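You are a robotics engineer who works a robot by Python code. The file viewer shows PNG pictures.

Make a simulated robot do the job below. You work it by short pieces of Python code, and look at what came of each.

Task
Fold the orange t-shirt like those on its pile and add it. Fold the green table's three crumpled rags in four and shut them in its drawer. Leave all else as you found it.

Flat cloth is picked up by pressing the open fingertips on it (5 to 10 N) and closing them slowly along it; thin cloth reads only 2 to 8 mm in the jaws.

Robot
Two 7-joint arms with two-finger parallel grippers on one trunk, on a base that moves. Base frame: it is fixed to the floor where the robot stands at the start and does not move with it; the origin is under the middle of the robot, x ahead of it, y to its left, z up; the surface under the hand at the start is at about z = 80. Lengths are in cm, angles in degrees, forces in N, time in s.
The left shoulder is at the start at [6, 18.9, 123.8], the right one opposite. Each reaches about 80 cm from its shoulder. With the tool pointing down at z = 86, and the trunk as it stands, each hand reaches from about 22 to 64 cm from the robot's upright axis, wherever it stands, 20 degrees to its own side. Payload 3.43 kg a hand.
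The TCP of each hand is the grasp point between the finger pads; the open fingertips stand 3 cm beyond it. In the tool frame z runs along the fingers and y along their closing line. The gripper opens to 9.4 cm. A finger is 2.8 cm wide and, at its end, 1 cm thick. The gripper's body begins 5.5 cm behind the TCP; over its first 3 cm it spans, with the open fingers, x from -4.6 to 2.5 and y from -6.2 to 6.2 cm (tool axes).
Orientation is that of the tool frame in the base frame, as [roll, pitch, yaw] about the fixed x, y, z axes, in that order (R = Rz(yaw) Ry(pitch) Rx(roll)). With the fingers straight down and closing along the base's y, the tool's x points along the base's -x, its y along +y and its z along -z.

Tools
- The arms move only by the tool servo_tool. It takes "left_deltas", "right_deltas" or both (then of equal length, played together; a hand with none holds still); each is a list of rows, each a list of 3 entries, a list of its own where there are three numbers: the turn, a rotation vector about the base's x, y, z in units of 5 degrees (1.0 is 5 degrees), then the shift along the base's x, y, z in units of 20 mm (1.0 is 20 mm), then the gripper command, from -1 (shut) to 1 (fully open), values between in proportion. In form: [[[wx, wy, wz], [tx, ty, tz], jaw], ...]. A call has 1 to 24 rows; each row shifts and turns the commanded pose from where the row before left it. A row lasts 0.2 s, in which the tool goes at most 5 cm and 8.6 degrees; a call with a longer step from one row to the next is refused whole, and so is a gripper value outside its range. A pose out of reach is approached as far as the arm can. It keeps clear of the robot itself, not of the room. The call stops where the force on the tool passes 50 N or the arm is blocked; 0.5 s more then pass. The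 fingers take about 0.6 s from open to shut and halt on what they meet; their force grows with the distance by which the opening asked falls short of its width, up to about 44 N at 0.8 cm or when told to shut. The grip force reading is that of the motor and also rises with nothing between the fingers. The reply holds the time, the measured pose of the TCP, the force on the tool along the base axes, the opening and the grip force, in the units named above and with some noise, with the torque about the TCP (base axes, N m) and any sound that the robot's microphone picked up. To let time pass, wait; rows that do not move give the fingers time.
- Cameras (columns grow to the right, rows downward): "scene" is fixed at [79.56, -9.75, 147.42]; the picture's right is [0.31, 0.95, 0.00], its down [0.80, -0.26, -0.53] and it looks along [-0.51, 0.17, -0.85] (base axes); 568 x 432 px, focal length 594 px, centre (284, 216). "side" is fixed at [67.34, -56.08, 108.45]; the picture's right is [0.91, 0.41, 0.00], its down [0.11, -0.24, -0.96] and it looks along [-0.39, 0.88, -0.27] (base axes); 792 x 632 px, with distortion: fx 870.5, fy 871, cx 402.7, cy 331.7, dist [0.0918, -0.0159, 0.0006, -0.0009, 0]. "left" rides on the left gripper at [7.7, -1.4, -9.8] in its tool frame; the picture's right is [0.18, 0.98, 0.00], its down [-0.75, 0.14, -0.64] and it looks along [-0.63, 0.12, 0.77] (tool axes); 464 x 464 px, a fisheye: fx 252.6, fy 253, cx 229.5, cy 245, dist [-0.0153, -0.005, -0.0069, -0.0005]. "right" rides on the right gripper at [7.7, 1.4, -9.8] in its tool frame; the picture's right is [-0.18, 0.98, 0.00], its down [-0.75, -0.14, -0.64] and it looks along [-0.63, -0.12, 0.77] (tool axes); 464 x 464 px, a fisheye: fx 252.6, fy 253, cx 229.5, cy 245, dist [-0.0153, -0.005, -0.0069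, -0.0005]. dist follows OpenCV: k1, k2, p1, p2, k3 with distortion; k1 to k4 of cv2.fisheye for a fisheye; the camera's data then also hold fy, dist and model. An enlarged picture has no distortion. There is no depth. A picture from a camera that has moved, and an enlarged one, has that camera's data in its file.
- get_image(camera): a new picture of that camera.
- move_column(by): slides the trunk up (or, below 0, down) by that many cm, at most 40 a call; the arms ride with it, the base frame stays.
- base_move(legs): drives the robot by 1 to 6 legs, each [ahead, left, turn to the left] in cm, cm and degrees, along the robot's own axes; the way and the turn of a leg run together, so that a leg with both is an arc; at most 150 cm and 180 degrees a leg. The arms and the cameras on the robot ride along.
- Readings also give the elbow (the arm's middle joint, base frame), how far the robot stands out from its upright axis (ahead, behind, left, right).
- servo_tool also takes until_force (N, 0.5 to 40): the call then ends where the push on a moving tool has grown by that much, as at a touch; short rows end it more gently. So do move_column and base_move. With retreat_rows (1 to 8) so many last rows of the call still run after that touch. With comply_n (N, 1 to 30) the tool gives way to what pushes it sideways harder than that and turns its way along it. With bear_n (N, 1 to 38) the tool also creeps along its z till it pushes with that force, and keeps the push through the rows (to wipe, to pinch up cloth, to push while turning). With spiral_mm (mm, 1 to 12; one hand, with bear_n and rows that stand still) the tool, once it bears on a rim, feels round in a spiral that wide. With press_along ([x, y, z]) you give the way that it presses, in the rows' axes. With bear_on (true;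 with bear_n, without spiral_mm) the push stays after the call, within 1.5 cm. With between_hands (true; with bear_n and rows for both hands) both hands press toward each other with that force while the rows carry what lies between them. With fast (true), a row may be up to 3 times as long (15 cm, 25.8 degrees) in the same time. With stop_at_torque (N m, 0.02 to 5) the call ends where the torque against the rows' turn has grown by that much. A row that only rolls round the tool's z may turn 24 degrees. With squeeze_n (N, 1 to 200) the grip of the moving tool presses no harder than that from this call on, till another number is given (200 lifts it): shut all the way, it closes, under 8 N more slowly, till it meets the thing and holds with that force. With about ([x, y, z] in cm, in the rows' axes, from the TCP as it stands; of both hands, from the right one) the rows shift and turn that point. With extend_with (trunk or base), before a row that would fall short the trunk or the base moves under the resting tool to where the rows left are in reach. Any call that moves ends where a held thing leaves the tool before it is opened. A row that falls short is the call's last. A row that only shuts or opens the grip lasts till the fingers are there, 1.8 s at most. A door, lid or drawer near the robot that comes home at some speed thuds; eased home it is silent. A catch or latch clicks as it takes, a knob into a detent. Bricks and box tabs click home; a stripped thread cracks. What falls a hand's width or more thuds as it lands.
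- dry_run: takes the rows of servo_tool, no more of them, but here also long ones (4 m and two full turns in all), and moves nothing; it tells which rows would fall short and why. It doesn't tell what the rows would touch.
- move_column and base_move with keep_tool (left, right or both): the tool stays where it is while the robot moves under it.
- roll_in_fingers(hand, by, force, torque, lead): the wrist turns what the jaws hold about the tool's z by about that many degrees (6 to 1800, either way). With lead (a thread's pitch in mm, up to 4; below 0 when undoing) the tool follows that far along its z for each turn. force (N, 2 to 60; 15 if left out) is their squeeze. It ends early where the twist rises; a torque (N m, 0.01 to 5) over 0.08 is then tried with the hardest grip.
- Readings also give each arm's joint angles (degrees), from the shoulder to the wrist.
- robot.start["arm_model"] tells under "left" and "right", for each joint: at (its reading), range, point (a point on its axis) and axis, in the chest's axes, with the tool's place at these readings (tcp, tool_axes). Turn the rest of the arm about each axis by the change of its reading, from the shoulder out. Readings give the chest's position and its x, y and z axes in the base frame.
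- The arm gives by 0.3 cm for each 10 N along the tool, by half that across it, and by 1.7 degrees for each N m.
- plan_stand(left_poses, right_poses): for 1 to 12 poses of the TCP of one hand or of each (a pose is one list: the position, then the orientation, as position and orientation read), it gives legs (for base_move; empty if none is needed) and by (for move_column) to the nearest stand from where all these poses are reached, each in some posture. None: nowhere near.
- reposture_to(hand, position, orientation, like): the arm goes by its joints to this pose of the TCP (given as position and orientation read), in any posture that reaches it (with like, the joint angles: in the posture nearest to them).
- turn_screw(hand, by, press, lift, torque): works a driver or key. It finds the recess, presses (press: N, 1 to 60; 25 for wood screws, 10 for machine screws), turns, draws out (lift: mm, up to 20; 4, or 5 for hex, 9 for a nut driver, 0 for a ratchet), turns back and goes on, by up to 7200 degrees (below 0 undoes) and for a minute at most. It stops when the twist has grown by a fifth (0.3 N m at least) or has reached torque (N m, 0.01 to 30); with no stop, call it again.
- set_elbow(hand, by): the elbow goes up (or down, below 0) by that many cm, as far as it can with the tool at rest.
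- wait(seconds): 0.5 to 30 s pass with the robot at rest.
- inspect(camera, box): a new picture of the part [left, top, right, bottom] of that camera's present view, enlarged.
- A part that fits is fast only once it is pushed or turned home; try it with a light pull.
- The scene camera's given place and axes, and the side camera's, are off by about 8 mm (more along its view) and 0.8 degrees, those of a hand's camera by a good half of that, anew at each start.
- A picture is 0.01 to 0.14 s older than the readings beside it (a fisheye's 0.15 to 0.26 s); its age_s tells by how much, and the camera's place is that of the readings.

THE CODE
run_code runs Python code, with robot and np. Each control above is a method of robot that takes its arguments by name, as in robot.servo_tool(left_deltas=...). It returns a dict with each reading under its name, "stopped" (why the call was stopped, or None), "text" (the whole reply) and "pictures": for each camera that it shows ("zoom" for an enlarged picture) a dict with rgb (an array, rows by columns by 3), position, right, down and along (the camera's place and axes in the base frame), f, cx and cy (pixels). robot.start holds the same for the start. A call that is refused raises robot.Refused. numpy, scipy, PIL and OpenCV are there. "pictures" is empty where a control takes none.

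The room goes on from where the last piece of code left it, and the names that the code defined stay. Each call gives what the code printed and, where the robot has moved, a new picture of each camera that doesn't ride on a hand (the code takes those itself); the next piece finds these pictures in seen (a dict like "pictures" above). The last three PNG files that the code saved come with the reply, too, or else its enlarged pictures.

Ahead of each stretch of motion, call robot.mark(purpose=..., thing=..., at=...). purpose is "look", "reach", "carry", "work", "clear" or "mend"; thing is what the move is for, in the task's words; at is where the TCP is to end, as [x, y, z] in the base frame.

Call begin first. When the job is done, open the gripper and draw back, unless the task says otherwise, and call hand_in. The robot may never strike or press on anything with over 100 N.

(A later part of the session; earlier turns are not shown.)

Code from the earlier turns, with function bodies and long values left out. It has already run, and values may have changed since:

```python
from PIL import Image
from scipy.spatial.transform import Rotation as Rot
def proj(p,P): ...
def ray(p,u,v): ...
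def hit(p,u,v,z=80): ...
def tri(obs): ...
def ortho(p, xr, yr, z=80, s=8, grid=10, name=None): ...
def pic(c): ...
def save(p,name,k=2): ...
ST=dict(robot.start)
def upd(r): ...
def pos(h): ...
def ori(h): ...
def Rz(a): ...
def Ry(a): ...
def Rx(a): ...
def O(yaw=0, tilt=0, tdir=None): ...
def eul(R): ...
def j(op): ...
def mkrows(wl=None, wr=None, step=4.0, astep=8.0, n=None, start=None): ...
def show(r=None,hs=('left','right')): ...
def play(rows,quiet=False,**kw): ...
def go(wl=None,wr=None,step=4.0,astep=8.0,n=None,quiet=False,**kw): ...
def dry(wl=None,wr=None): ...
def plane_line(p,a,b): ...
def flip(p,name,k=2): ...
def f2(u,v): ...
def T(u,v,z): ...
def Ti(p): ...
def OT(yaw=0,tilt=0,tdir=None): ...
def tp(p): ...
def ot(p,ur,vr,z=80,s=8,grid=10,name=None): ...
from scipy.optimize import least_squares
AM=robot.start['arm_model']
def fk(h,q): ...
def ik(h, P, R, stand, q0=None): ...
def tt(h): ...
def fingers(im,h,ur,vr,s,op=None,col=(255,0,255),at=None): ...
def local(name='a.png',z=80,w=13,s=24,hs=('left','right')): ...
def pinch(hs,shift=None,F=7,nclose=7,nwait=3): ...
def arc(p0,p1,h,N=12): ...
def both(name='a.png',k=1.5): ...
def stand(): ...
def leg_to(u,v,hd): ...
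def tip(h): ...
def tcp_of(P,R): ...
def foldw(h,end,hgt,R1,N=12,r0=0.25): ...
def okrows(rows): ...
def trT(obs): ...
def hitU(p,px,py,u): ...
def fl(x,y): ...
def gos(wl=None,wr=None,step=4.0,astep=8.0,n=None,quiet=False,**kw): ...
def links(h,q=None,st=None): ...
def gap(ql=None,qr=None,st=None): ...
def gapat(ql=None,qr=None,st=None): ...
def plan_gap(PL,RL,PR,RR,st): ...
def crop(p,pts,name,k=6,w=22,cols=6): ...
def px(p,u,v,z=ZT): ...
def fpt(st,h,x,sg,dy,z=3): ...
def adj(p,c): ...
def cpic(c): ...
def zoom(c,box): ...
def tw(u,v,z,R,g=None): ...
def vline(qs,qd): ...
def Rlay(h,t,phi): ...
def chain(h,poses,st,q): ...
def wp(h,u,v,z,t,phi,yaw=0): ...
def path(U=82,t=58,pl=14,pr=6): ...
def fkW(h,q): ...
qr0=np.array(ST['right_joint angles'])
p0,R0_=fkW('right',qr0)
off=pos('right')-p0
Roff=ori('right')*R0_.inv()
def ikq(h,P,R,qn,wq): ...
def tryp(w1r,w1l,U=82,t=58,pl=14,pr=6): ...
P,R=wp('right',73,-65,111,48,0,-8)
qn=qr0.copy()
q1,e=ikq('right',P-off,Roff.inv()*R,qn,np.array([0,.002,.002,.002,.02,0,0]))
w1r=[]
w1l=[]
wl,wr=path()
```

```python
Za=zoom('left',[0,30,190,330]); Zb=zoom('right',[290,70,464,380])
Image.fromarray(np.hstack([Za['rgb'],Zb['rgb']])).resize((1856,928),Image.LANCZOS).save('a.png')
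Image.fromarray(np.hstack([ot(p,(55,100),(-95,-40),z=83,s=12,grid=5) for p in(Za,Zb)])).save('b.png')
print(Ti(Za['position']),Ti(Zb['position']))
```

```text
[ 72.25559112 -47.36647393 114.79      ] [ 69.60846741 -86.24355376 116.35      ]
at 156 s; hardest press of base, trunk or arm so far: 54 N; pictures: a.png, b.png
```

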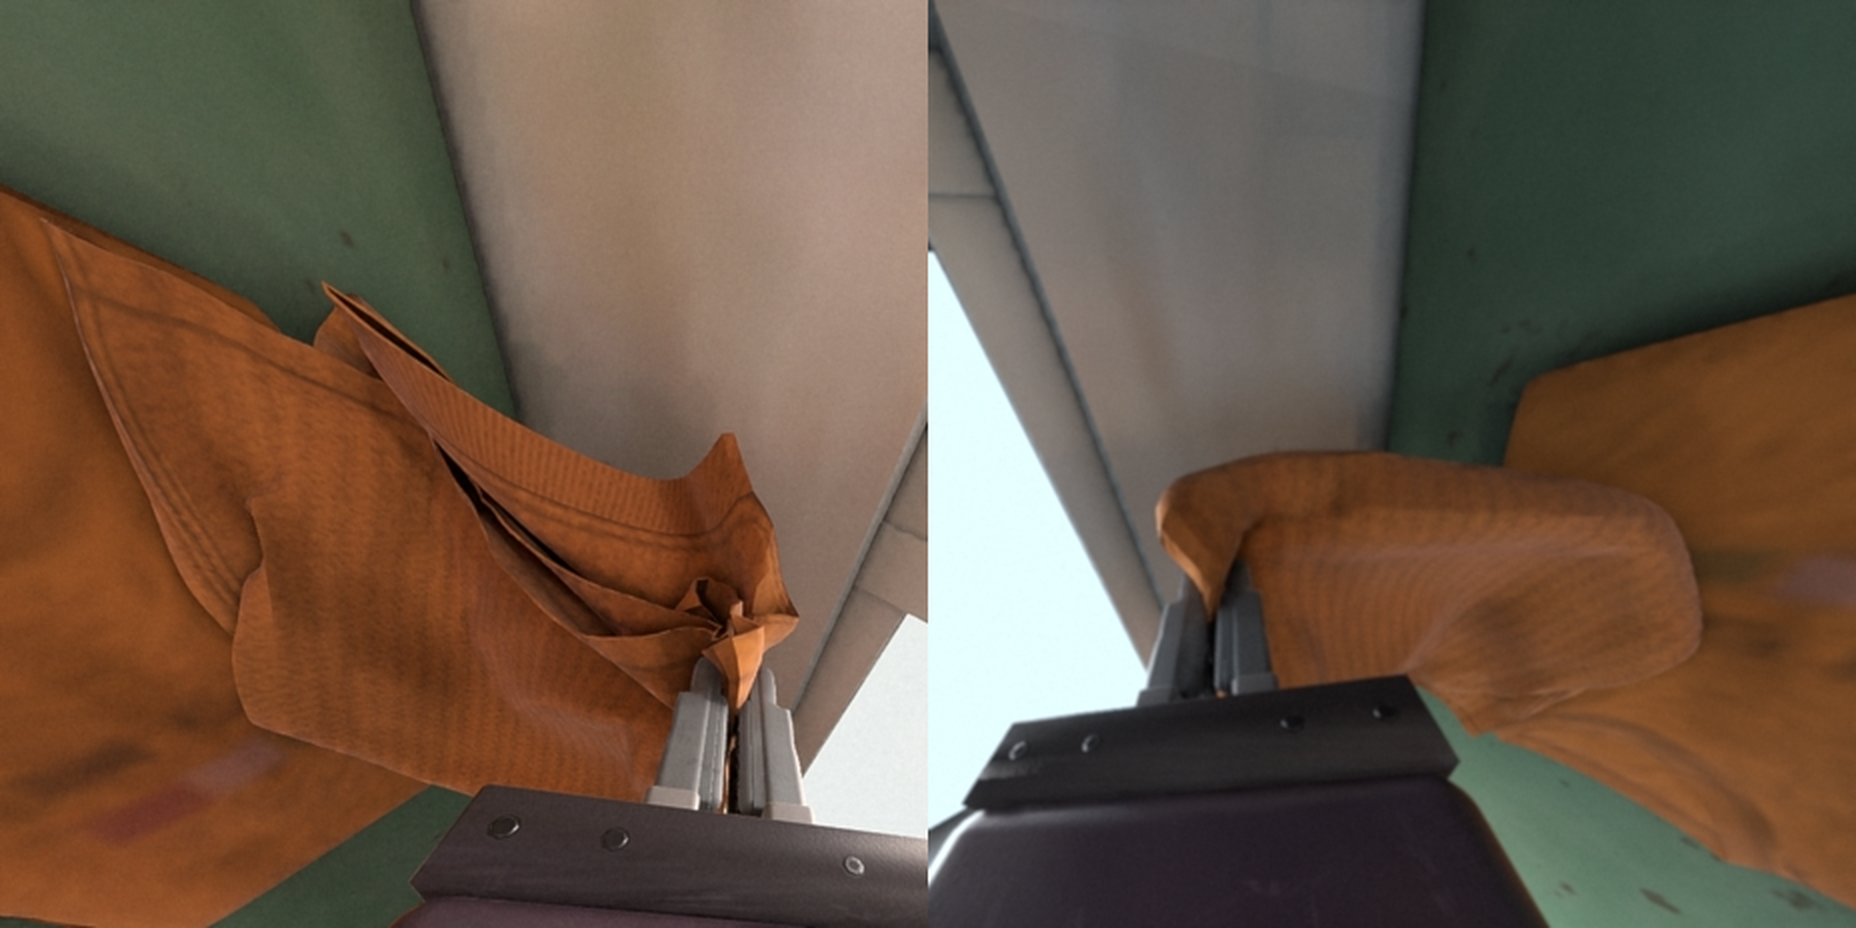

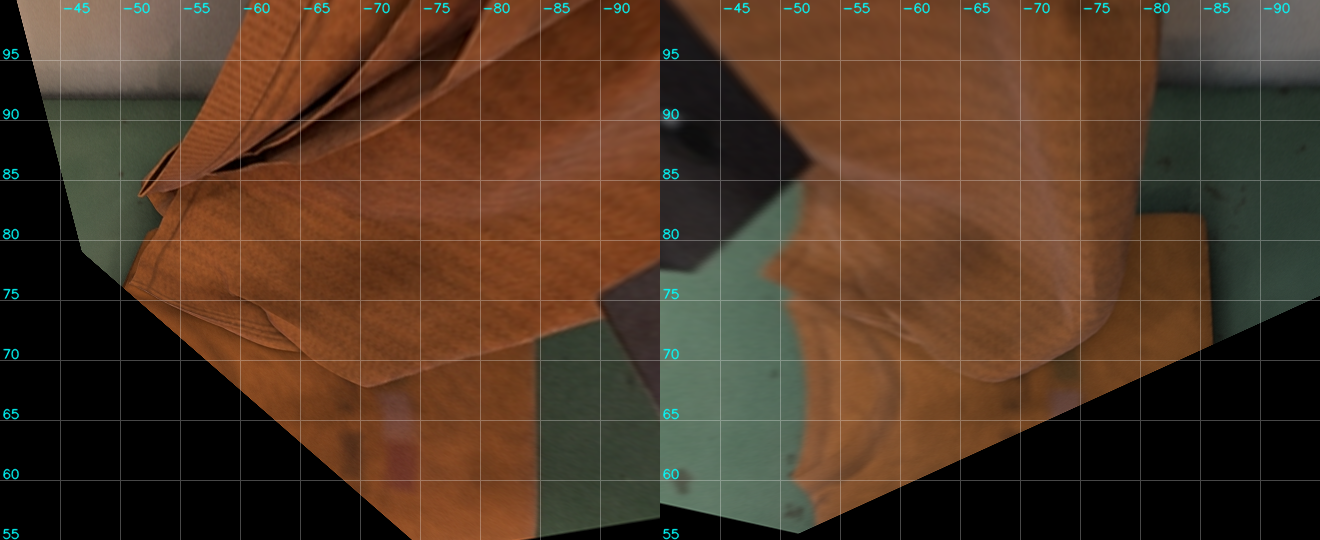

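```python
robot.mark(purpose='mend',thing="free the t-shirt's lower edge from the pile",at=(pos('left')+[0,0,7]).tolist())
r=upd(robot.move_column(by=7)); upd(robot.wait(seconds=0.8)); show(r)
Za=zoom('left',[0,30,190,330]); Zb=zoom('right',[290,70,464,380])
Image.fromarray(np.hstack([Za['rgb'],Zb['rgb']])).resize((1856,928),Image.LANCZOS).save('a.png')
Image.fromarray(np.hstack([ot(p,(55,100),(-95,-40),z=85,s=12,grid=5) for p in(Za,Zb)])).save('b.png')
```

```text
left [ 86.2 -46.4 118.9] [121.   7.  85.] F [-0.7, -0.1, -0.9] op 0.89 g 31.5
right [ 89.2 -68.7 119. ] [-122.   -3.  -88.] F [-0.2, 0.3, 0.4] op 0.89 g 36.2
stopped: None | t 158.4 base [25.14, -18.49, -11.2] chest z 134.75
at 158 s; hardest press of base, trunk or arm so far: 54 N; pictures: scene, side, a.png, b.png
```

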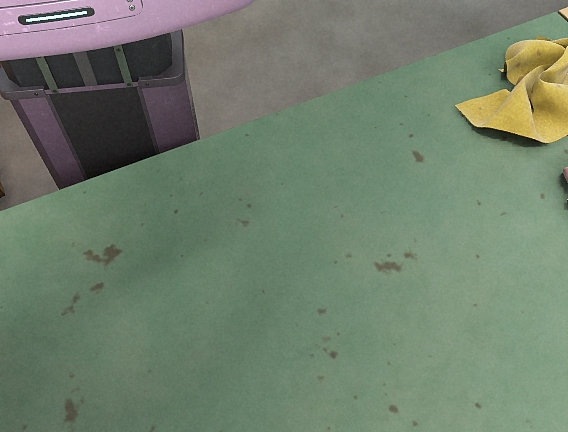

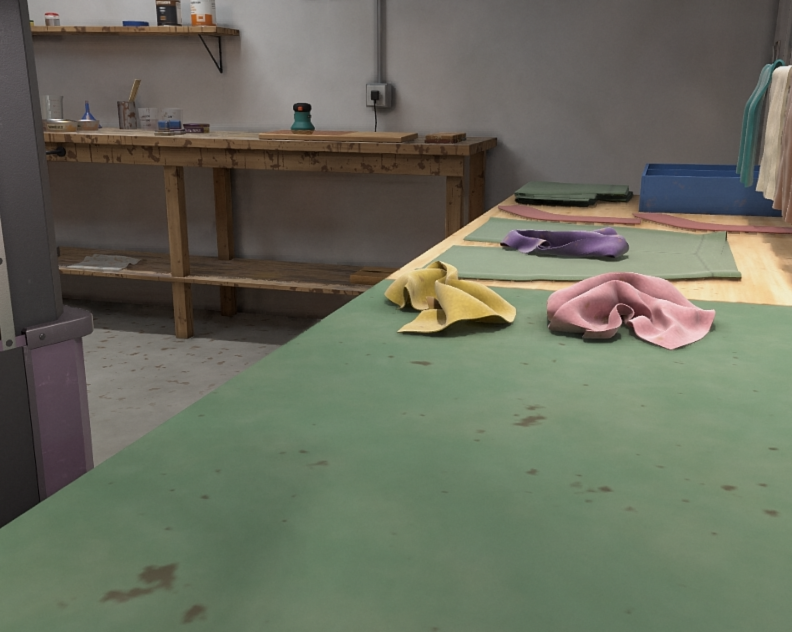

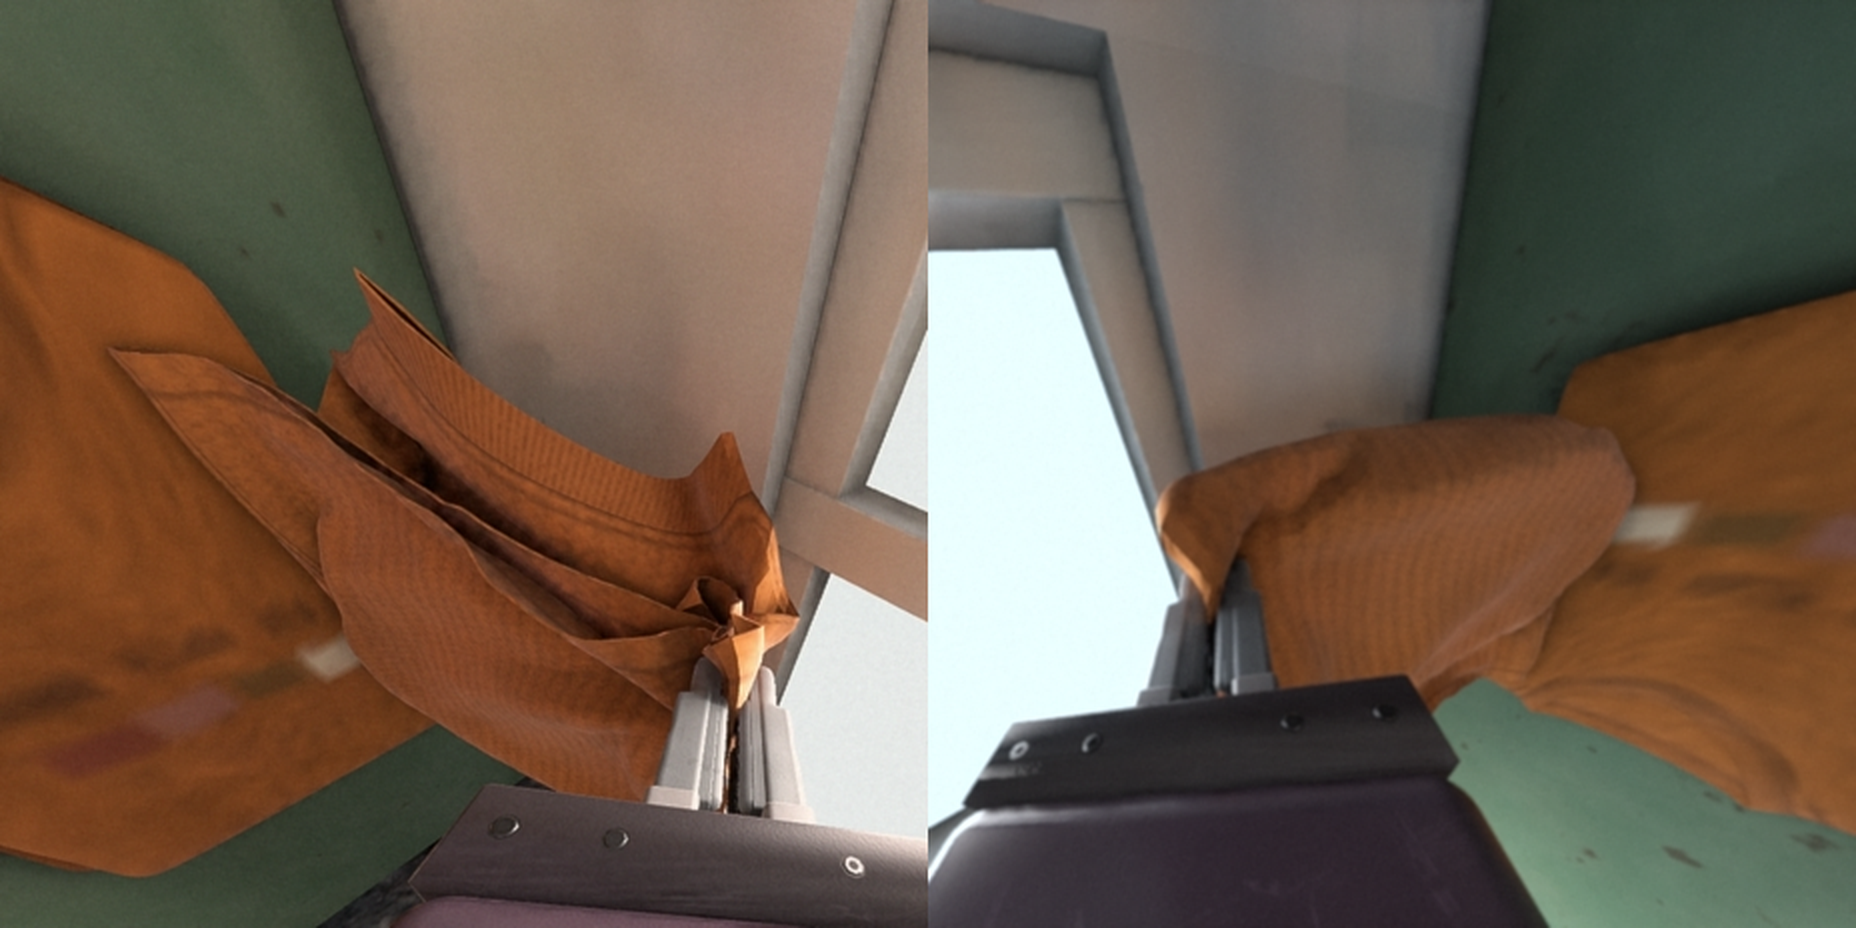

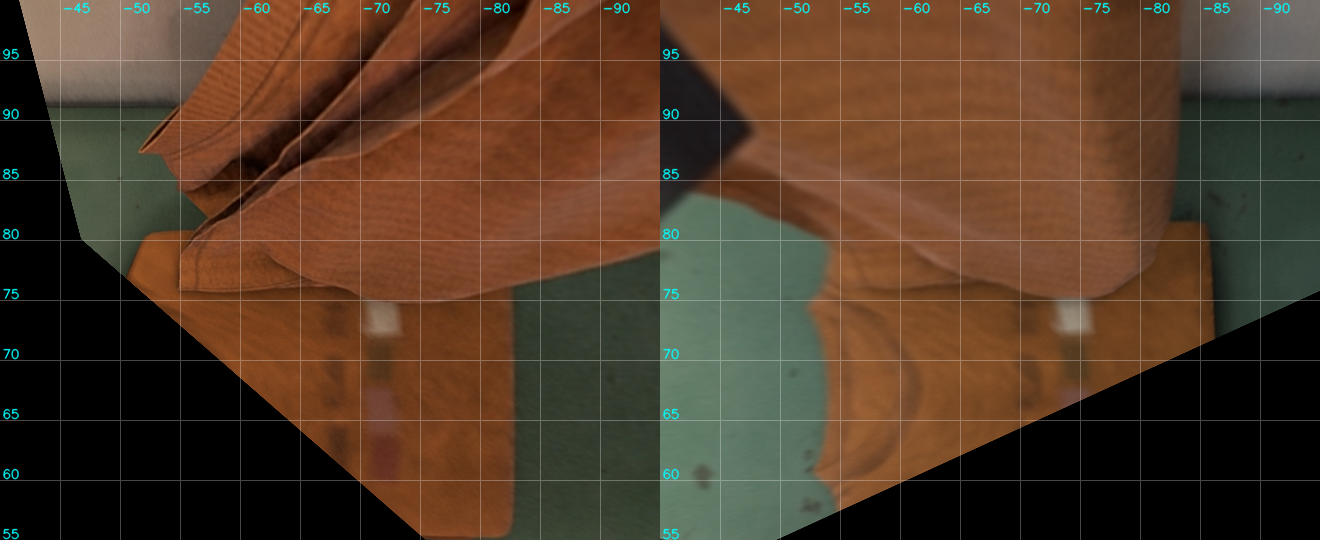

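```python
Za=zoom('left',[20,50,170,200]); Zb=zoom('right',[330,180,464,330])
def brighten(im,g=0.6): return (255*(im/255.)**g).astype('u1')
Image.fromarray(np.hstack([brighten(Za['rgb']),brighten(Zb['rgb'])])).resize((1856,928),Image.LANCZOS).save('a.png')
```

```text
at 158 s; hardest press of base, trunk or arm so far: 54 N; pictures: a.png
```

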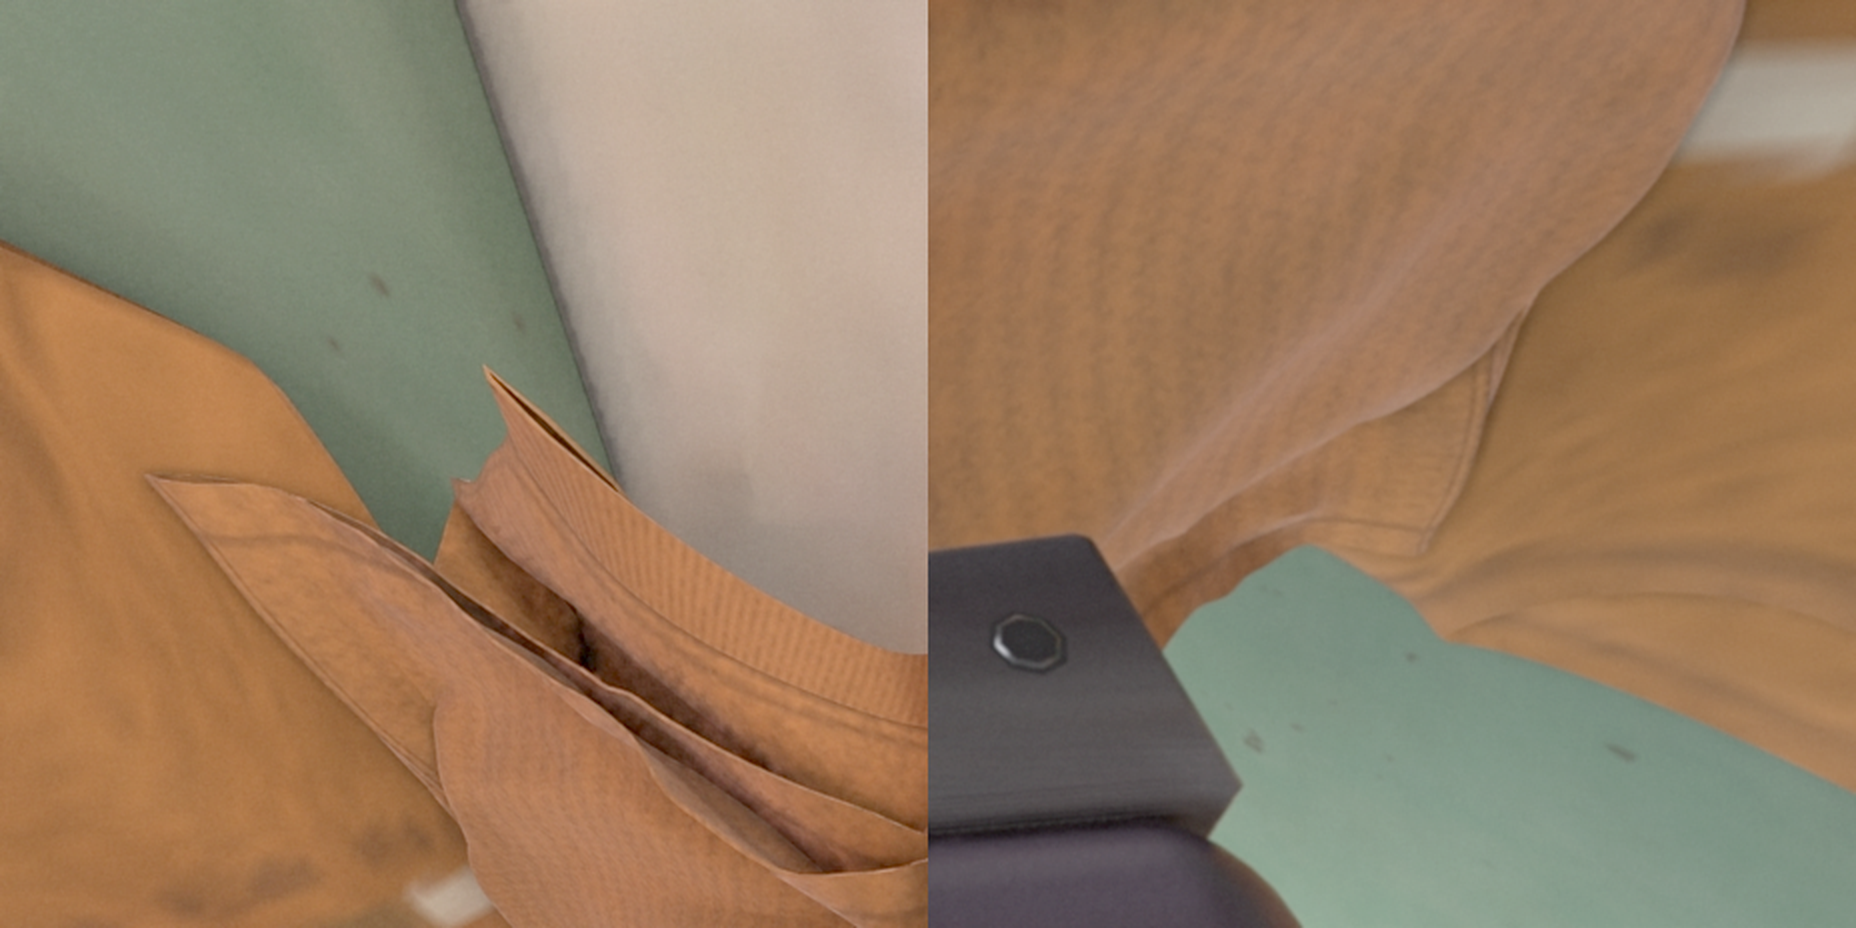

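```python
robot.mark(purpose='carry',thing='the folded t-shirt onto its pile',at=T(80,-58,111).tolist())
def two(u,z,t=58,pl=14,pr=6,dv=0): return wp('left',u,-58+dv,z,t,pl),wp('right',u,-80+dv,z,t,pr)
W=[two(80,120.5,pl=10,pr=4),two(76,120.5,pl=8,pr=3)]
gos([w[0] for w in W],[w[1] for w in W],n=[3,4])
upd(robot.wait(seconds=0.6))
Za=zoom('left',[0,30,190,330]); Zb=zoom('right',[290,70,464,380])
Image.fromarray(np.hstack([brighten(Za['rgb'],.8),brighten(Zb['rgb'],.8)])).resize((1856,928),Image.LANCZOS).save('a.png')
Image.fromarray(np.hstack([ot(p,(55,100),(-95,-40),z=85,s=12,grid=5) for p in(Za,Zb)])).save('b.png')
```

```text
left [ 80.3 -47.2 122.2] [122.   4.  91.] F [-1.1, 0.3, -1.0] op 0.89 g 31.1
right [ 83.1 -69.4 122.2] [-122.   -2.  -85.] F [0.2, -0.3, 0.5] op 0.89 g 35.8
stopped: None | t 160.9 base [25.14, -18.49, -11.2] chest z 134.77
at 162 s; hardest press of base, trunk or arm so far: 54 N; pictures: scene, side, a.png, b.png
```

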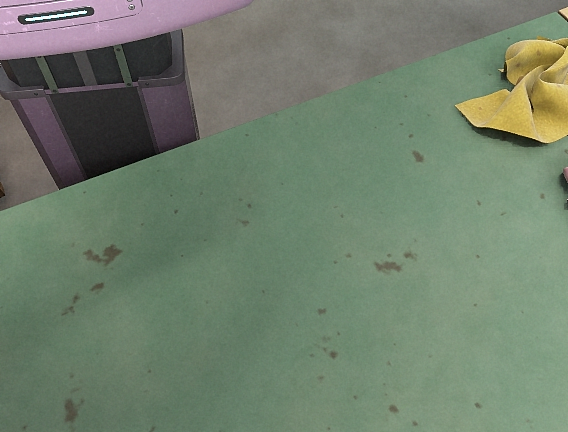

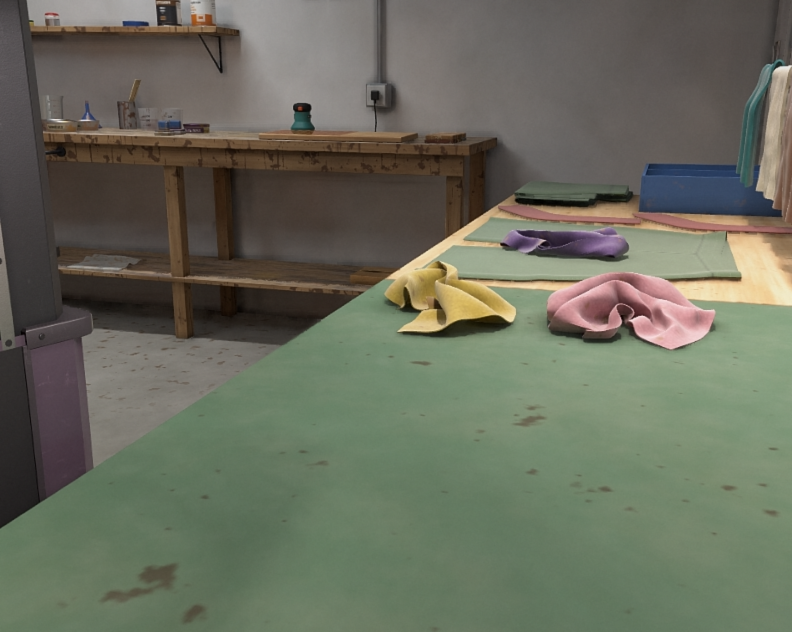

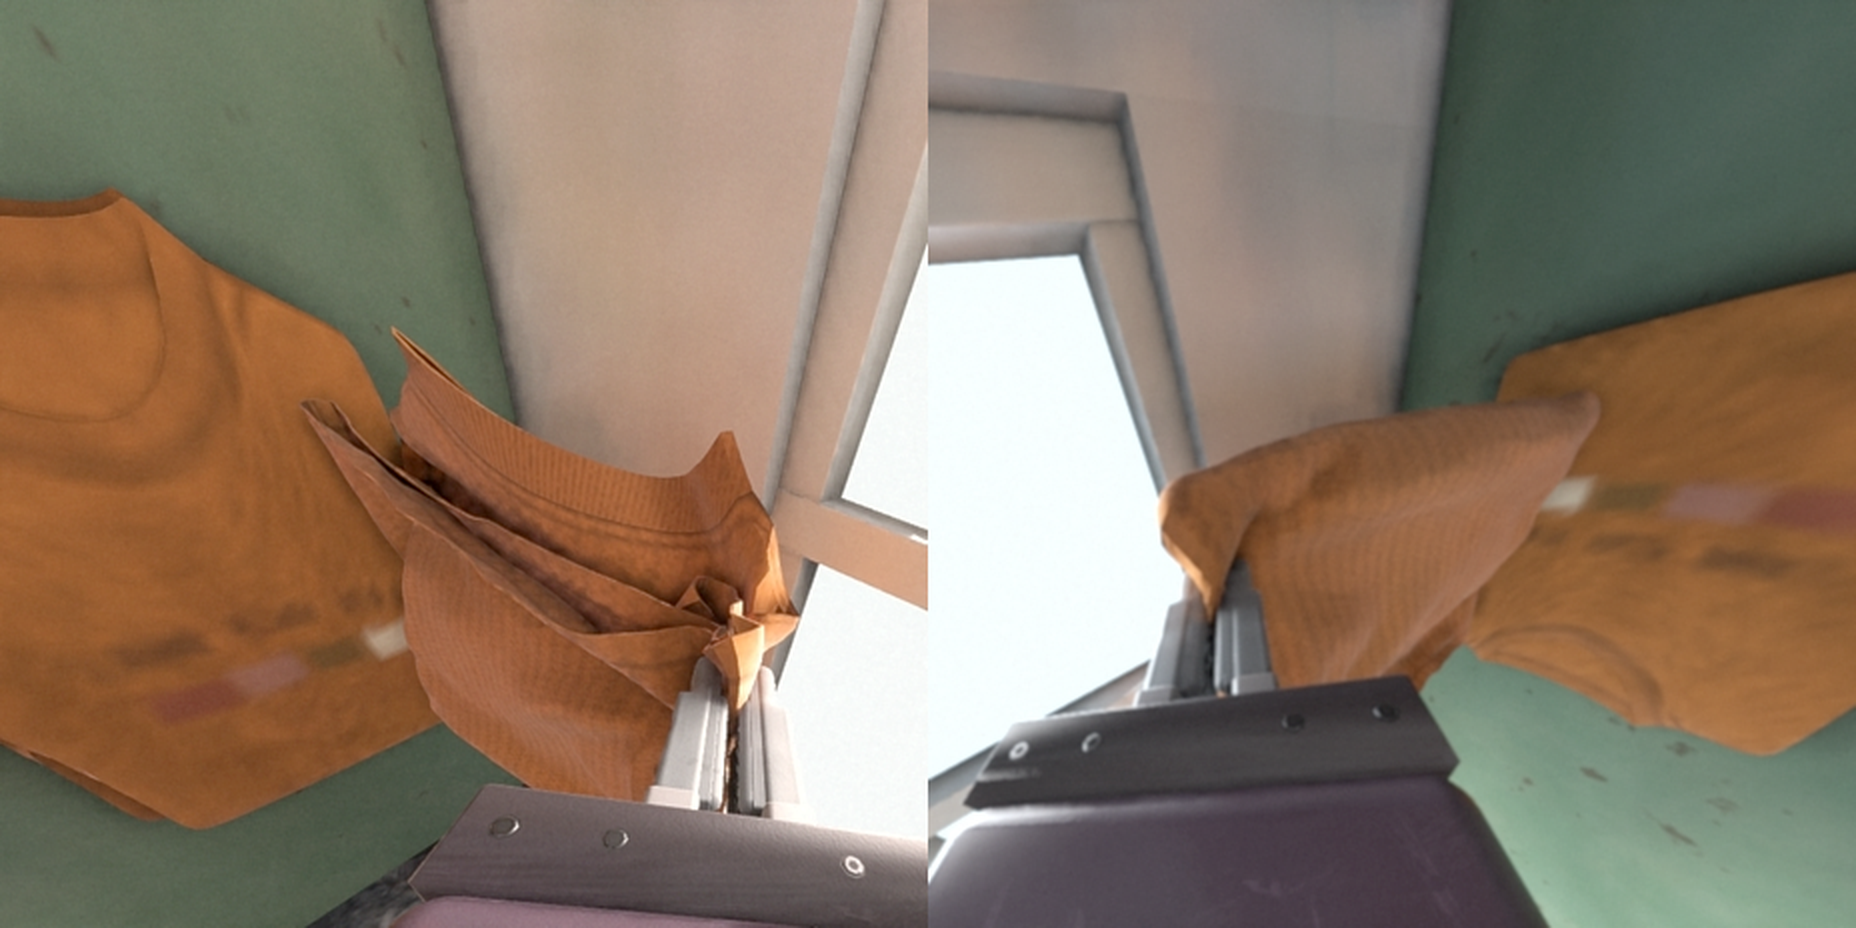

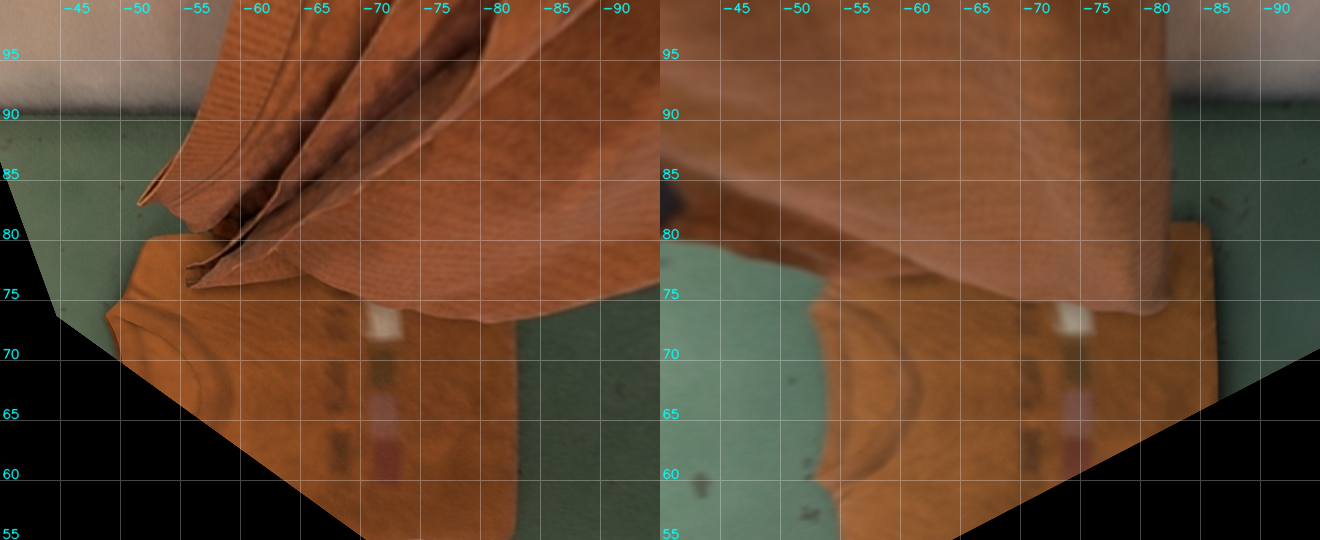

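```python
W=[two(74,124,t=55,pl=8,pr=3),two(71.5,124,t=55,pl=6,pr=2)]
gos([w[0] for w in W],[w[1] for w in W],n=[3,3],quiet=True)
upd(robot.wait(seconds=0.6))
Za=zoom('left',[0,30,190,330]); Zb=zoom('right',[290,70,464,380])
Image.fromarray(np.hstack([ot(p,(55,100),(-95,-40),z=85,s=12,grid=5) for p in(Za,Zb)])).save('c.png')
W=[two(72,121,t=55,pl=6,pr=2),two(75,118.5,t=56,pl=8,pr=3),two(82,112,t=58)]
gos([w[0] for w in W],[w[1] for w in W],n=[3,3,7])
Za=zoom('left',[0,30,190,330]); Zb=zoom('right',[290,70,464,380])
Image.fromarray(np.hstack([brighten(Za['rgb'],.8),brighten(Zb['rgb'],.8)])).resize((1856,928),Image.LANCZOS).save('a.png')
Image.fromarray(np.hstack([ot(p,(55,100),(-95,-40),z=83.5,s=12,grid=5) for p in(Za,Zb)])).save('b.png')
```

```text
left [ 86.4 -46.4 113.4] [121.   8.  86.] F [-0.7, -0.5, -0.8] op 0.89 g 31.4
right [ 89.3 -68.7 113.5] [-122.   -3.  -88.] F [-0.3, 0.5, 0.8] op 0.89 g 36.6
stopped: None | t 169.2 base [25.14, -18.49, -11.2] chest z 134.76
at 169 s; hardest press of base, trunk or arm so far: 54 N; pictures: scene, side, c.png, a.png, b.png
```

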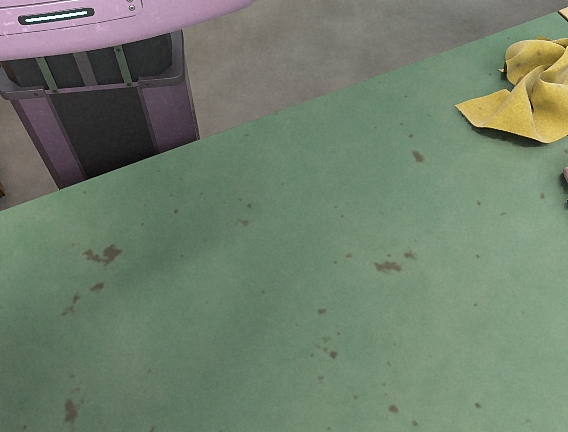

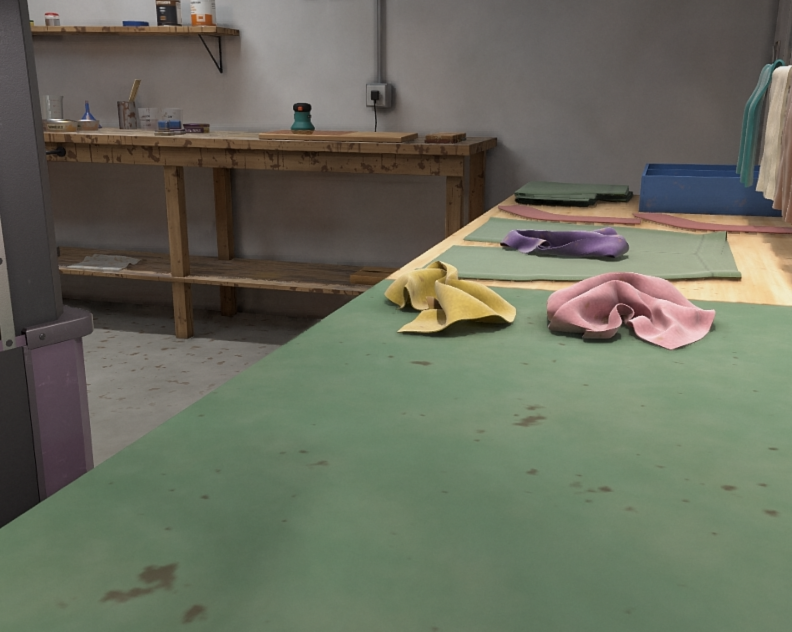

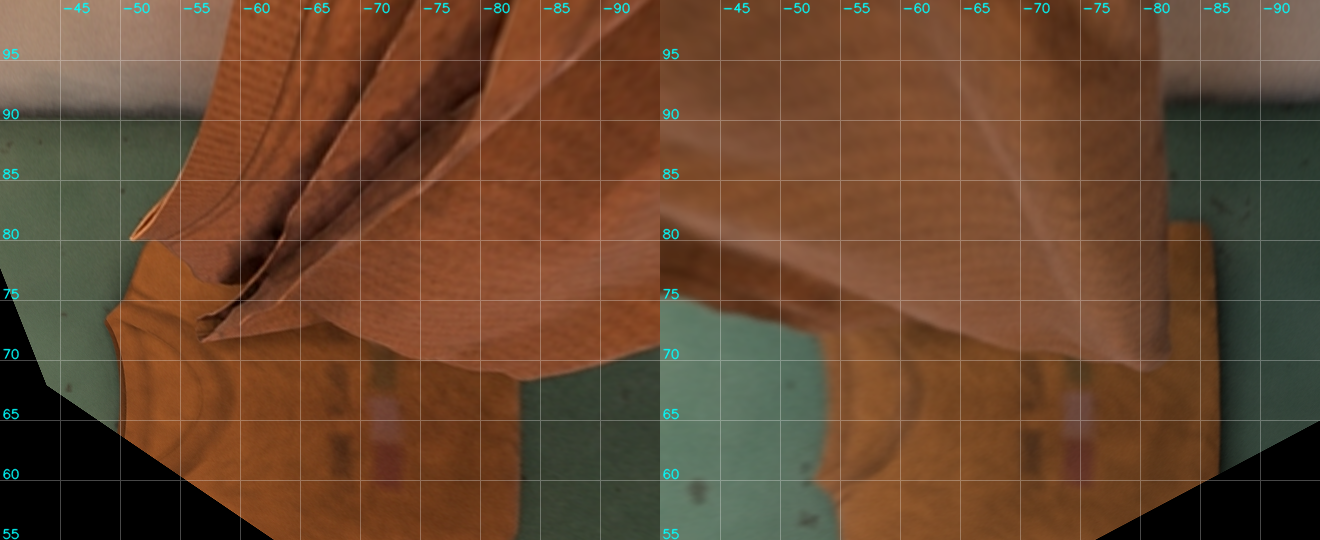

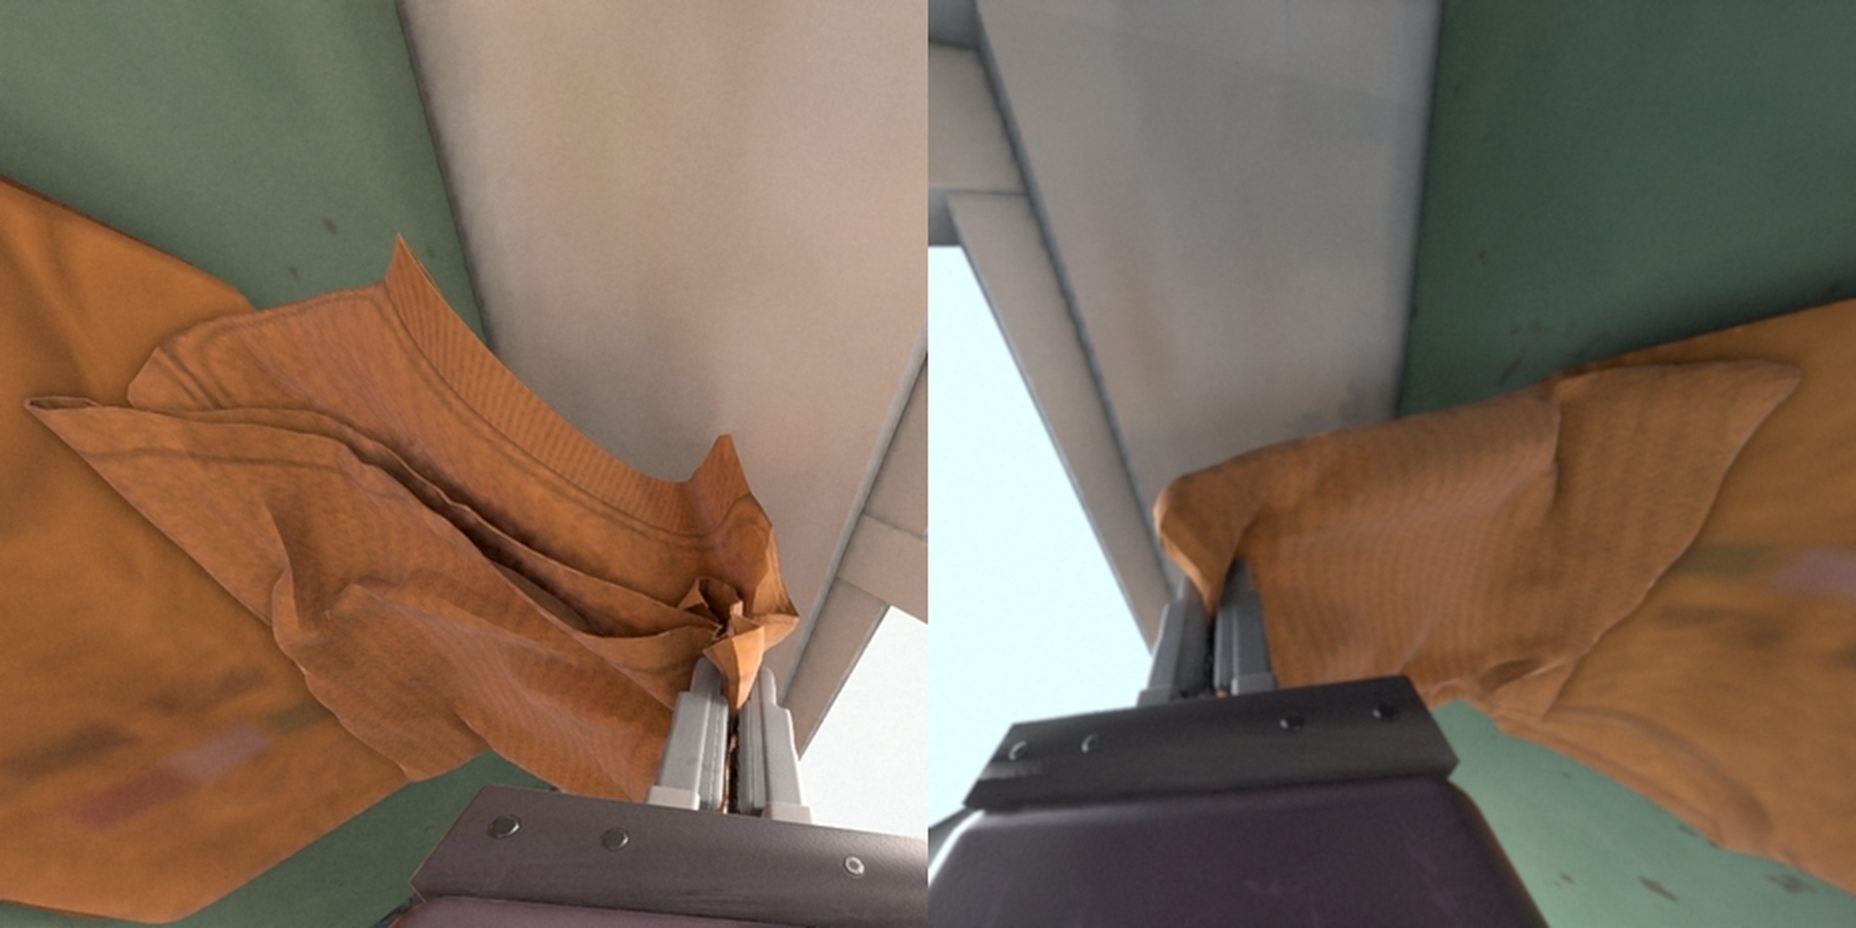

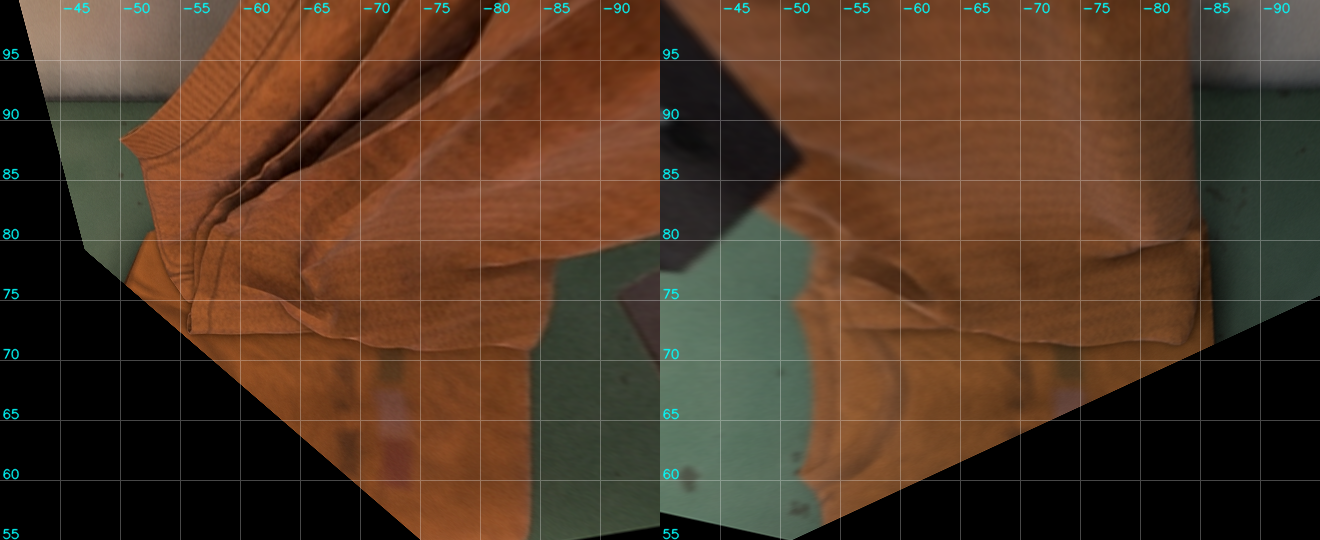

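```python
robot.mark(purpose='carry',thing='the folded t-shirt onto its pile',at=T(55,-58,88).tolist())
r=upd(robot.move_column(by=-14,keep_tool='both')); show(r); print(ST['left_joint angles'],ST['right_joint angles'])
W=[two(82.3,108.5),two(77,104,t=56,pl=12,pr=4),two(70,98,t=52,pl=10,pr=2),two(63.5,92,t=47,pl=8,pr=0),two(57.5,86.8,t=42,pl=6,pr=0)]
print(okrows(mkrows([w[0] for w in W],[w[1] for w in W],step=2.2)))
st=stand(); a=chain('left',[(w[0][0]+w[0][1].apply([0,0,3]),w[0][1]) for w in W],st,ST['left_joint angles']); b=chain('right',[(w[1][0]+w[1][1].apply([0,0,3]),w[1][1]) for w in W],st,ST['right_joint angles'])
for x,y in zip(a,b): print('  ',x[0],x[1],y[0],y[1],gap(x[1],y[1],st))
```

```text
left [ 86.3 -46.4 113.6] [121.   8.  86.] F [-0.9, -0.1, -0.6] op 0.89 g 30.9
right [ 89.2 -68.7 113.6] [-122.   -3.  -88.] F [0.0, 0.1, 0.7] op 0.89 g 36.1
stopped: None | t 171.6 base [25.14, -18.49, -11.2] chest z 133.59
[-40.3, 61.8, 39.1, 18.9, -77.3, 36.5, 18.5] [23.4, 58.6, 38.5, 25.6, -98.3, -29.4, -14.9]
left hand would fall short: row 17, 18, 19 (row 17: the arm would meet the robot's body; short by 1.0 cm and 1.0 degrees; the last pose is in reach with the trunk moved by -10.0 cm; with extend_with the robot looks for a place from which the rows are in reach)
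False
   0.0 [-40.  73.  29.  18. -79.  36.  20.] 0.0 [ 23.  69.  32.  21. -98. -29. -15.] 20.8
   0.0 [-45.  74.  33.  21. -80.  40.  28.] 0.0 [ 27.  66.  38.  28. -89. -33. -30.] 21.8
   0.0 [-51.  80.  23.  33. -81.  43.  39.] 0.0 [ 33.  67.  43.  32. -88. -37. -39.] 21.7
   0.0 [-57.  90.  18.  30. -72.  45.  38.] 0.0 [ 39.  73.  37.  39. -91. -38. -46.] 22.1
   0.0 [-62. 104.   6.  26. -60.  48.  33.] 0.0 [ 44.  79.  35.  41. -94. -37. -50.] 21.9
at 172 s; hardest press of base, trunk or arm so far: 54 N; pictures: scene, side
```

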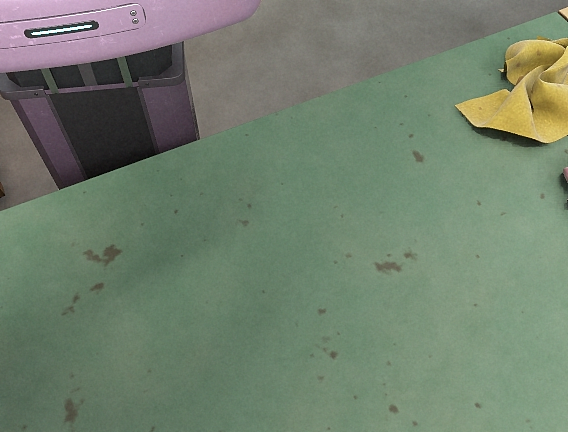

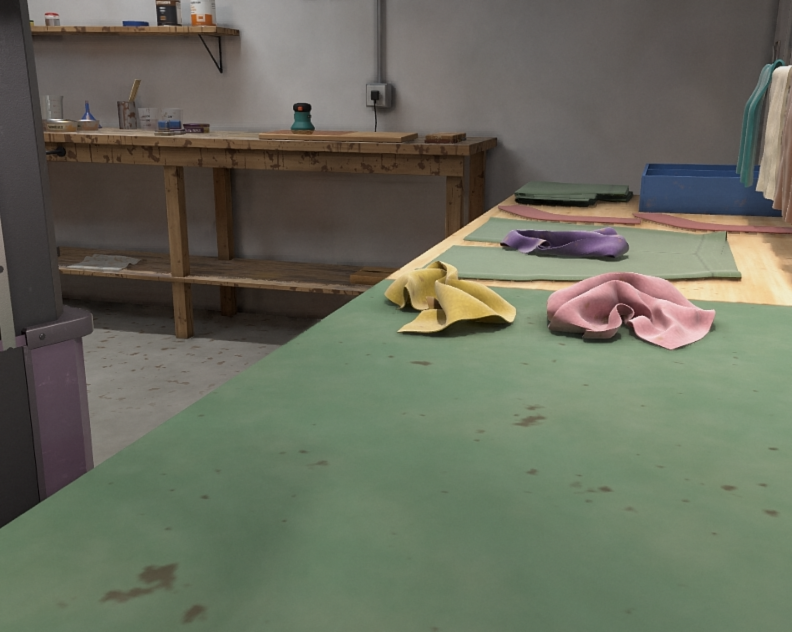

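```python
r=upd(robot.move_column(by=-4)); assert not r['stopped']
W=[two(77,104.5,t=56,pl=12,pr=4),two(69,99.5,t=52,pl=10,pr=2)]
gos([w[0] for w in W],[w[1] for w in W],step=1.8)
r=upd(robot.move_column(by=-7)); assert not r['stopped']
W=[two(64,90.5,t=47,pl=8,pr=0),two(59.5,87.5,t=42,pl=6,pr=0)]
gos([w[0] for w in W],[w[1] for w in W],step=1.5); print(gapat())
ps=both()
Image.fromarray(np.hstack([ot(p,(45,95),(-95,-40),z=85,s=12,grid=5) for p in ps])).save('b.png')
```

```text
left [ 73.6 -48.3 101.3] [127.   6.  90.] F [-1.2, 0.3, -0.5] op 0.89 g 31.1
right [ 76.5 -70.5 101.2] [-128.   -1.  -84.] F [0.0, -0.1, 0.5] op 0.89 g 36.5
stopped: None | t 175.4 base [25.14, -18.49, -11.2] chest z 129.76
left [ 64.6 -49.7  89.7] [138.   4.  94.] F [-0.9, 0.5, -0.1] op 0.89 g 31.7
right [ 67.5 -71.9  89.7] [-139.    0.  -82.] F [0.2, 0.1, 0.4] op 0.89 g 36.0
stopped: None | t 179.1 base [25.14, -18.49, -11.2] chest z 122.97
(18.9, np.float64(2.4), array([ 40., -37., 119.]), np.float64(0.1), array([ 23., -43., 125.]))
at 179 s; hardest press of base, trunk or arm so far: 54 N; pictures: scene, side, a.png, b.png
```

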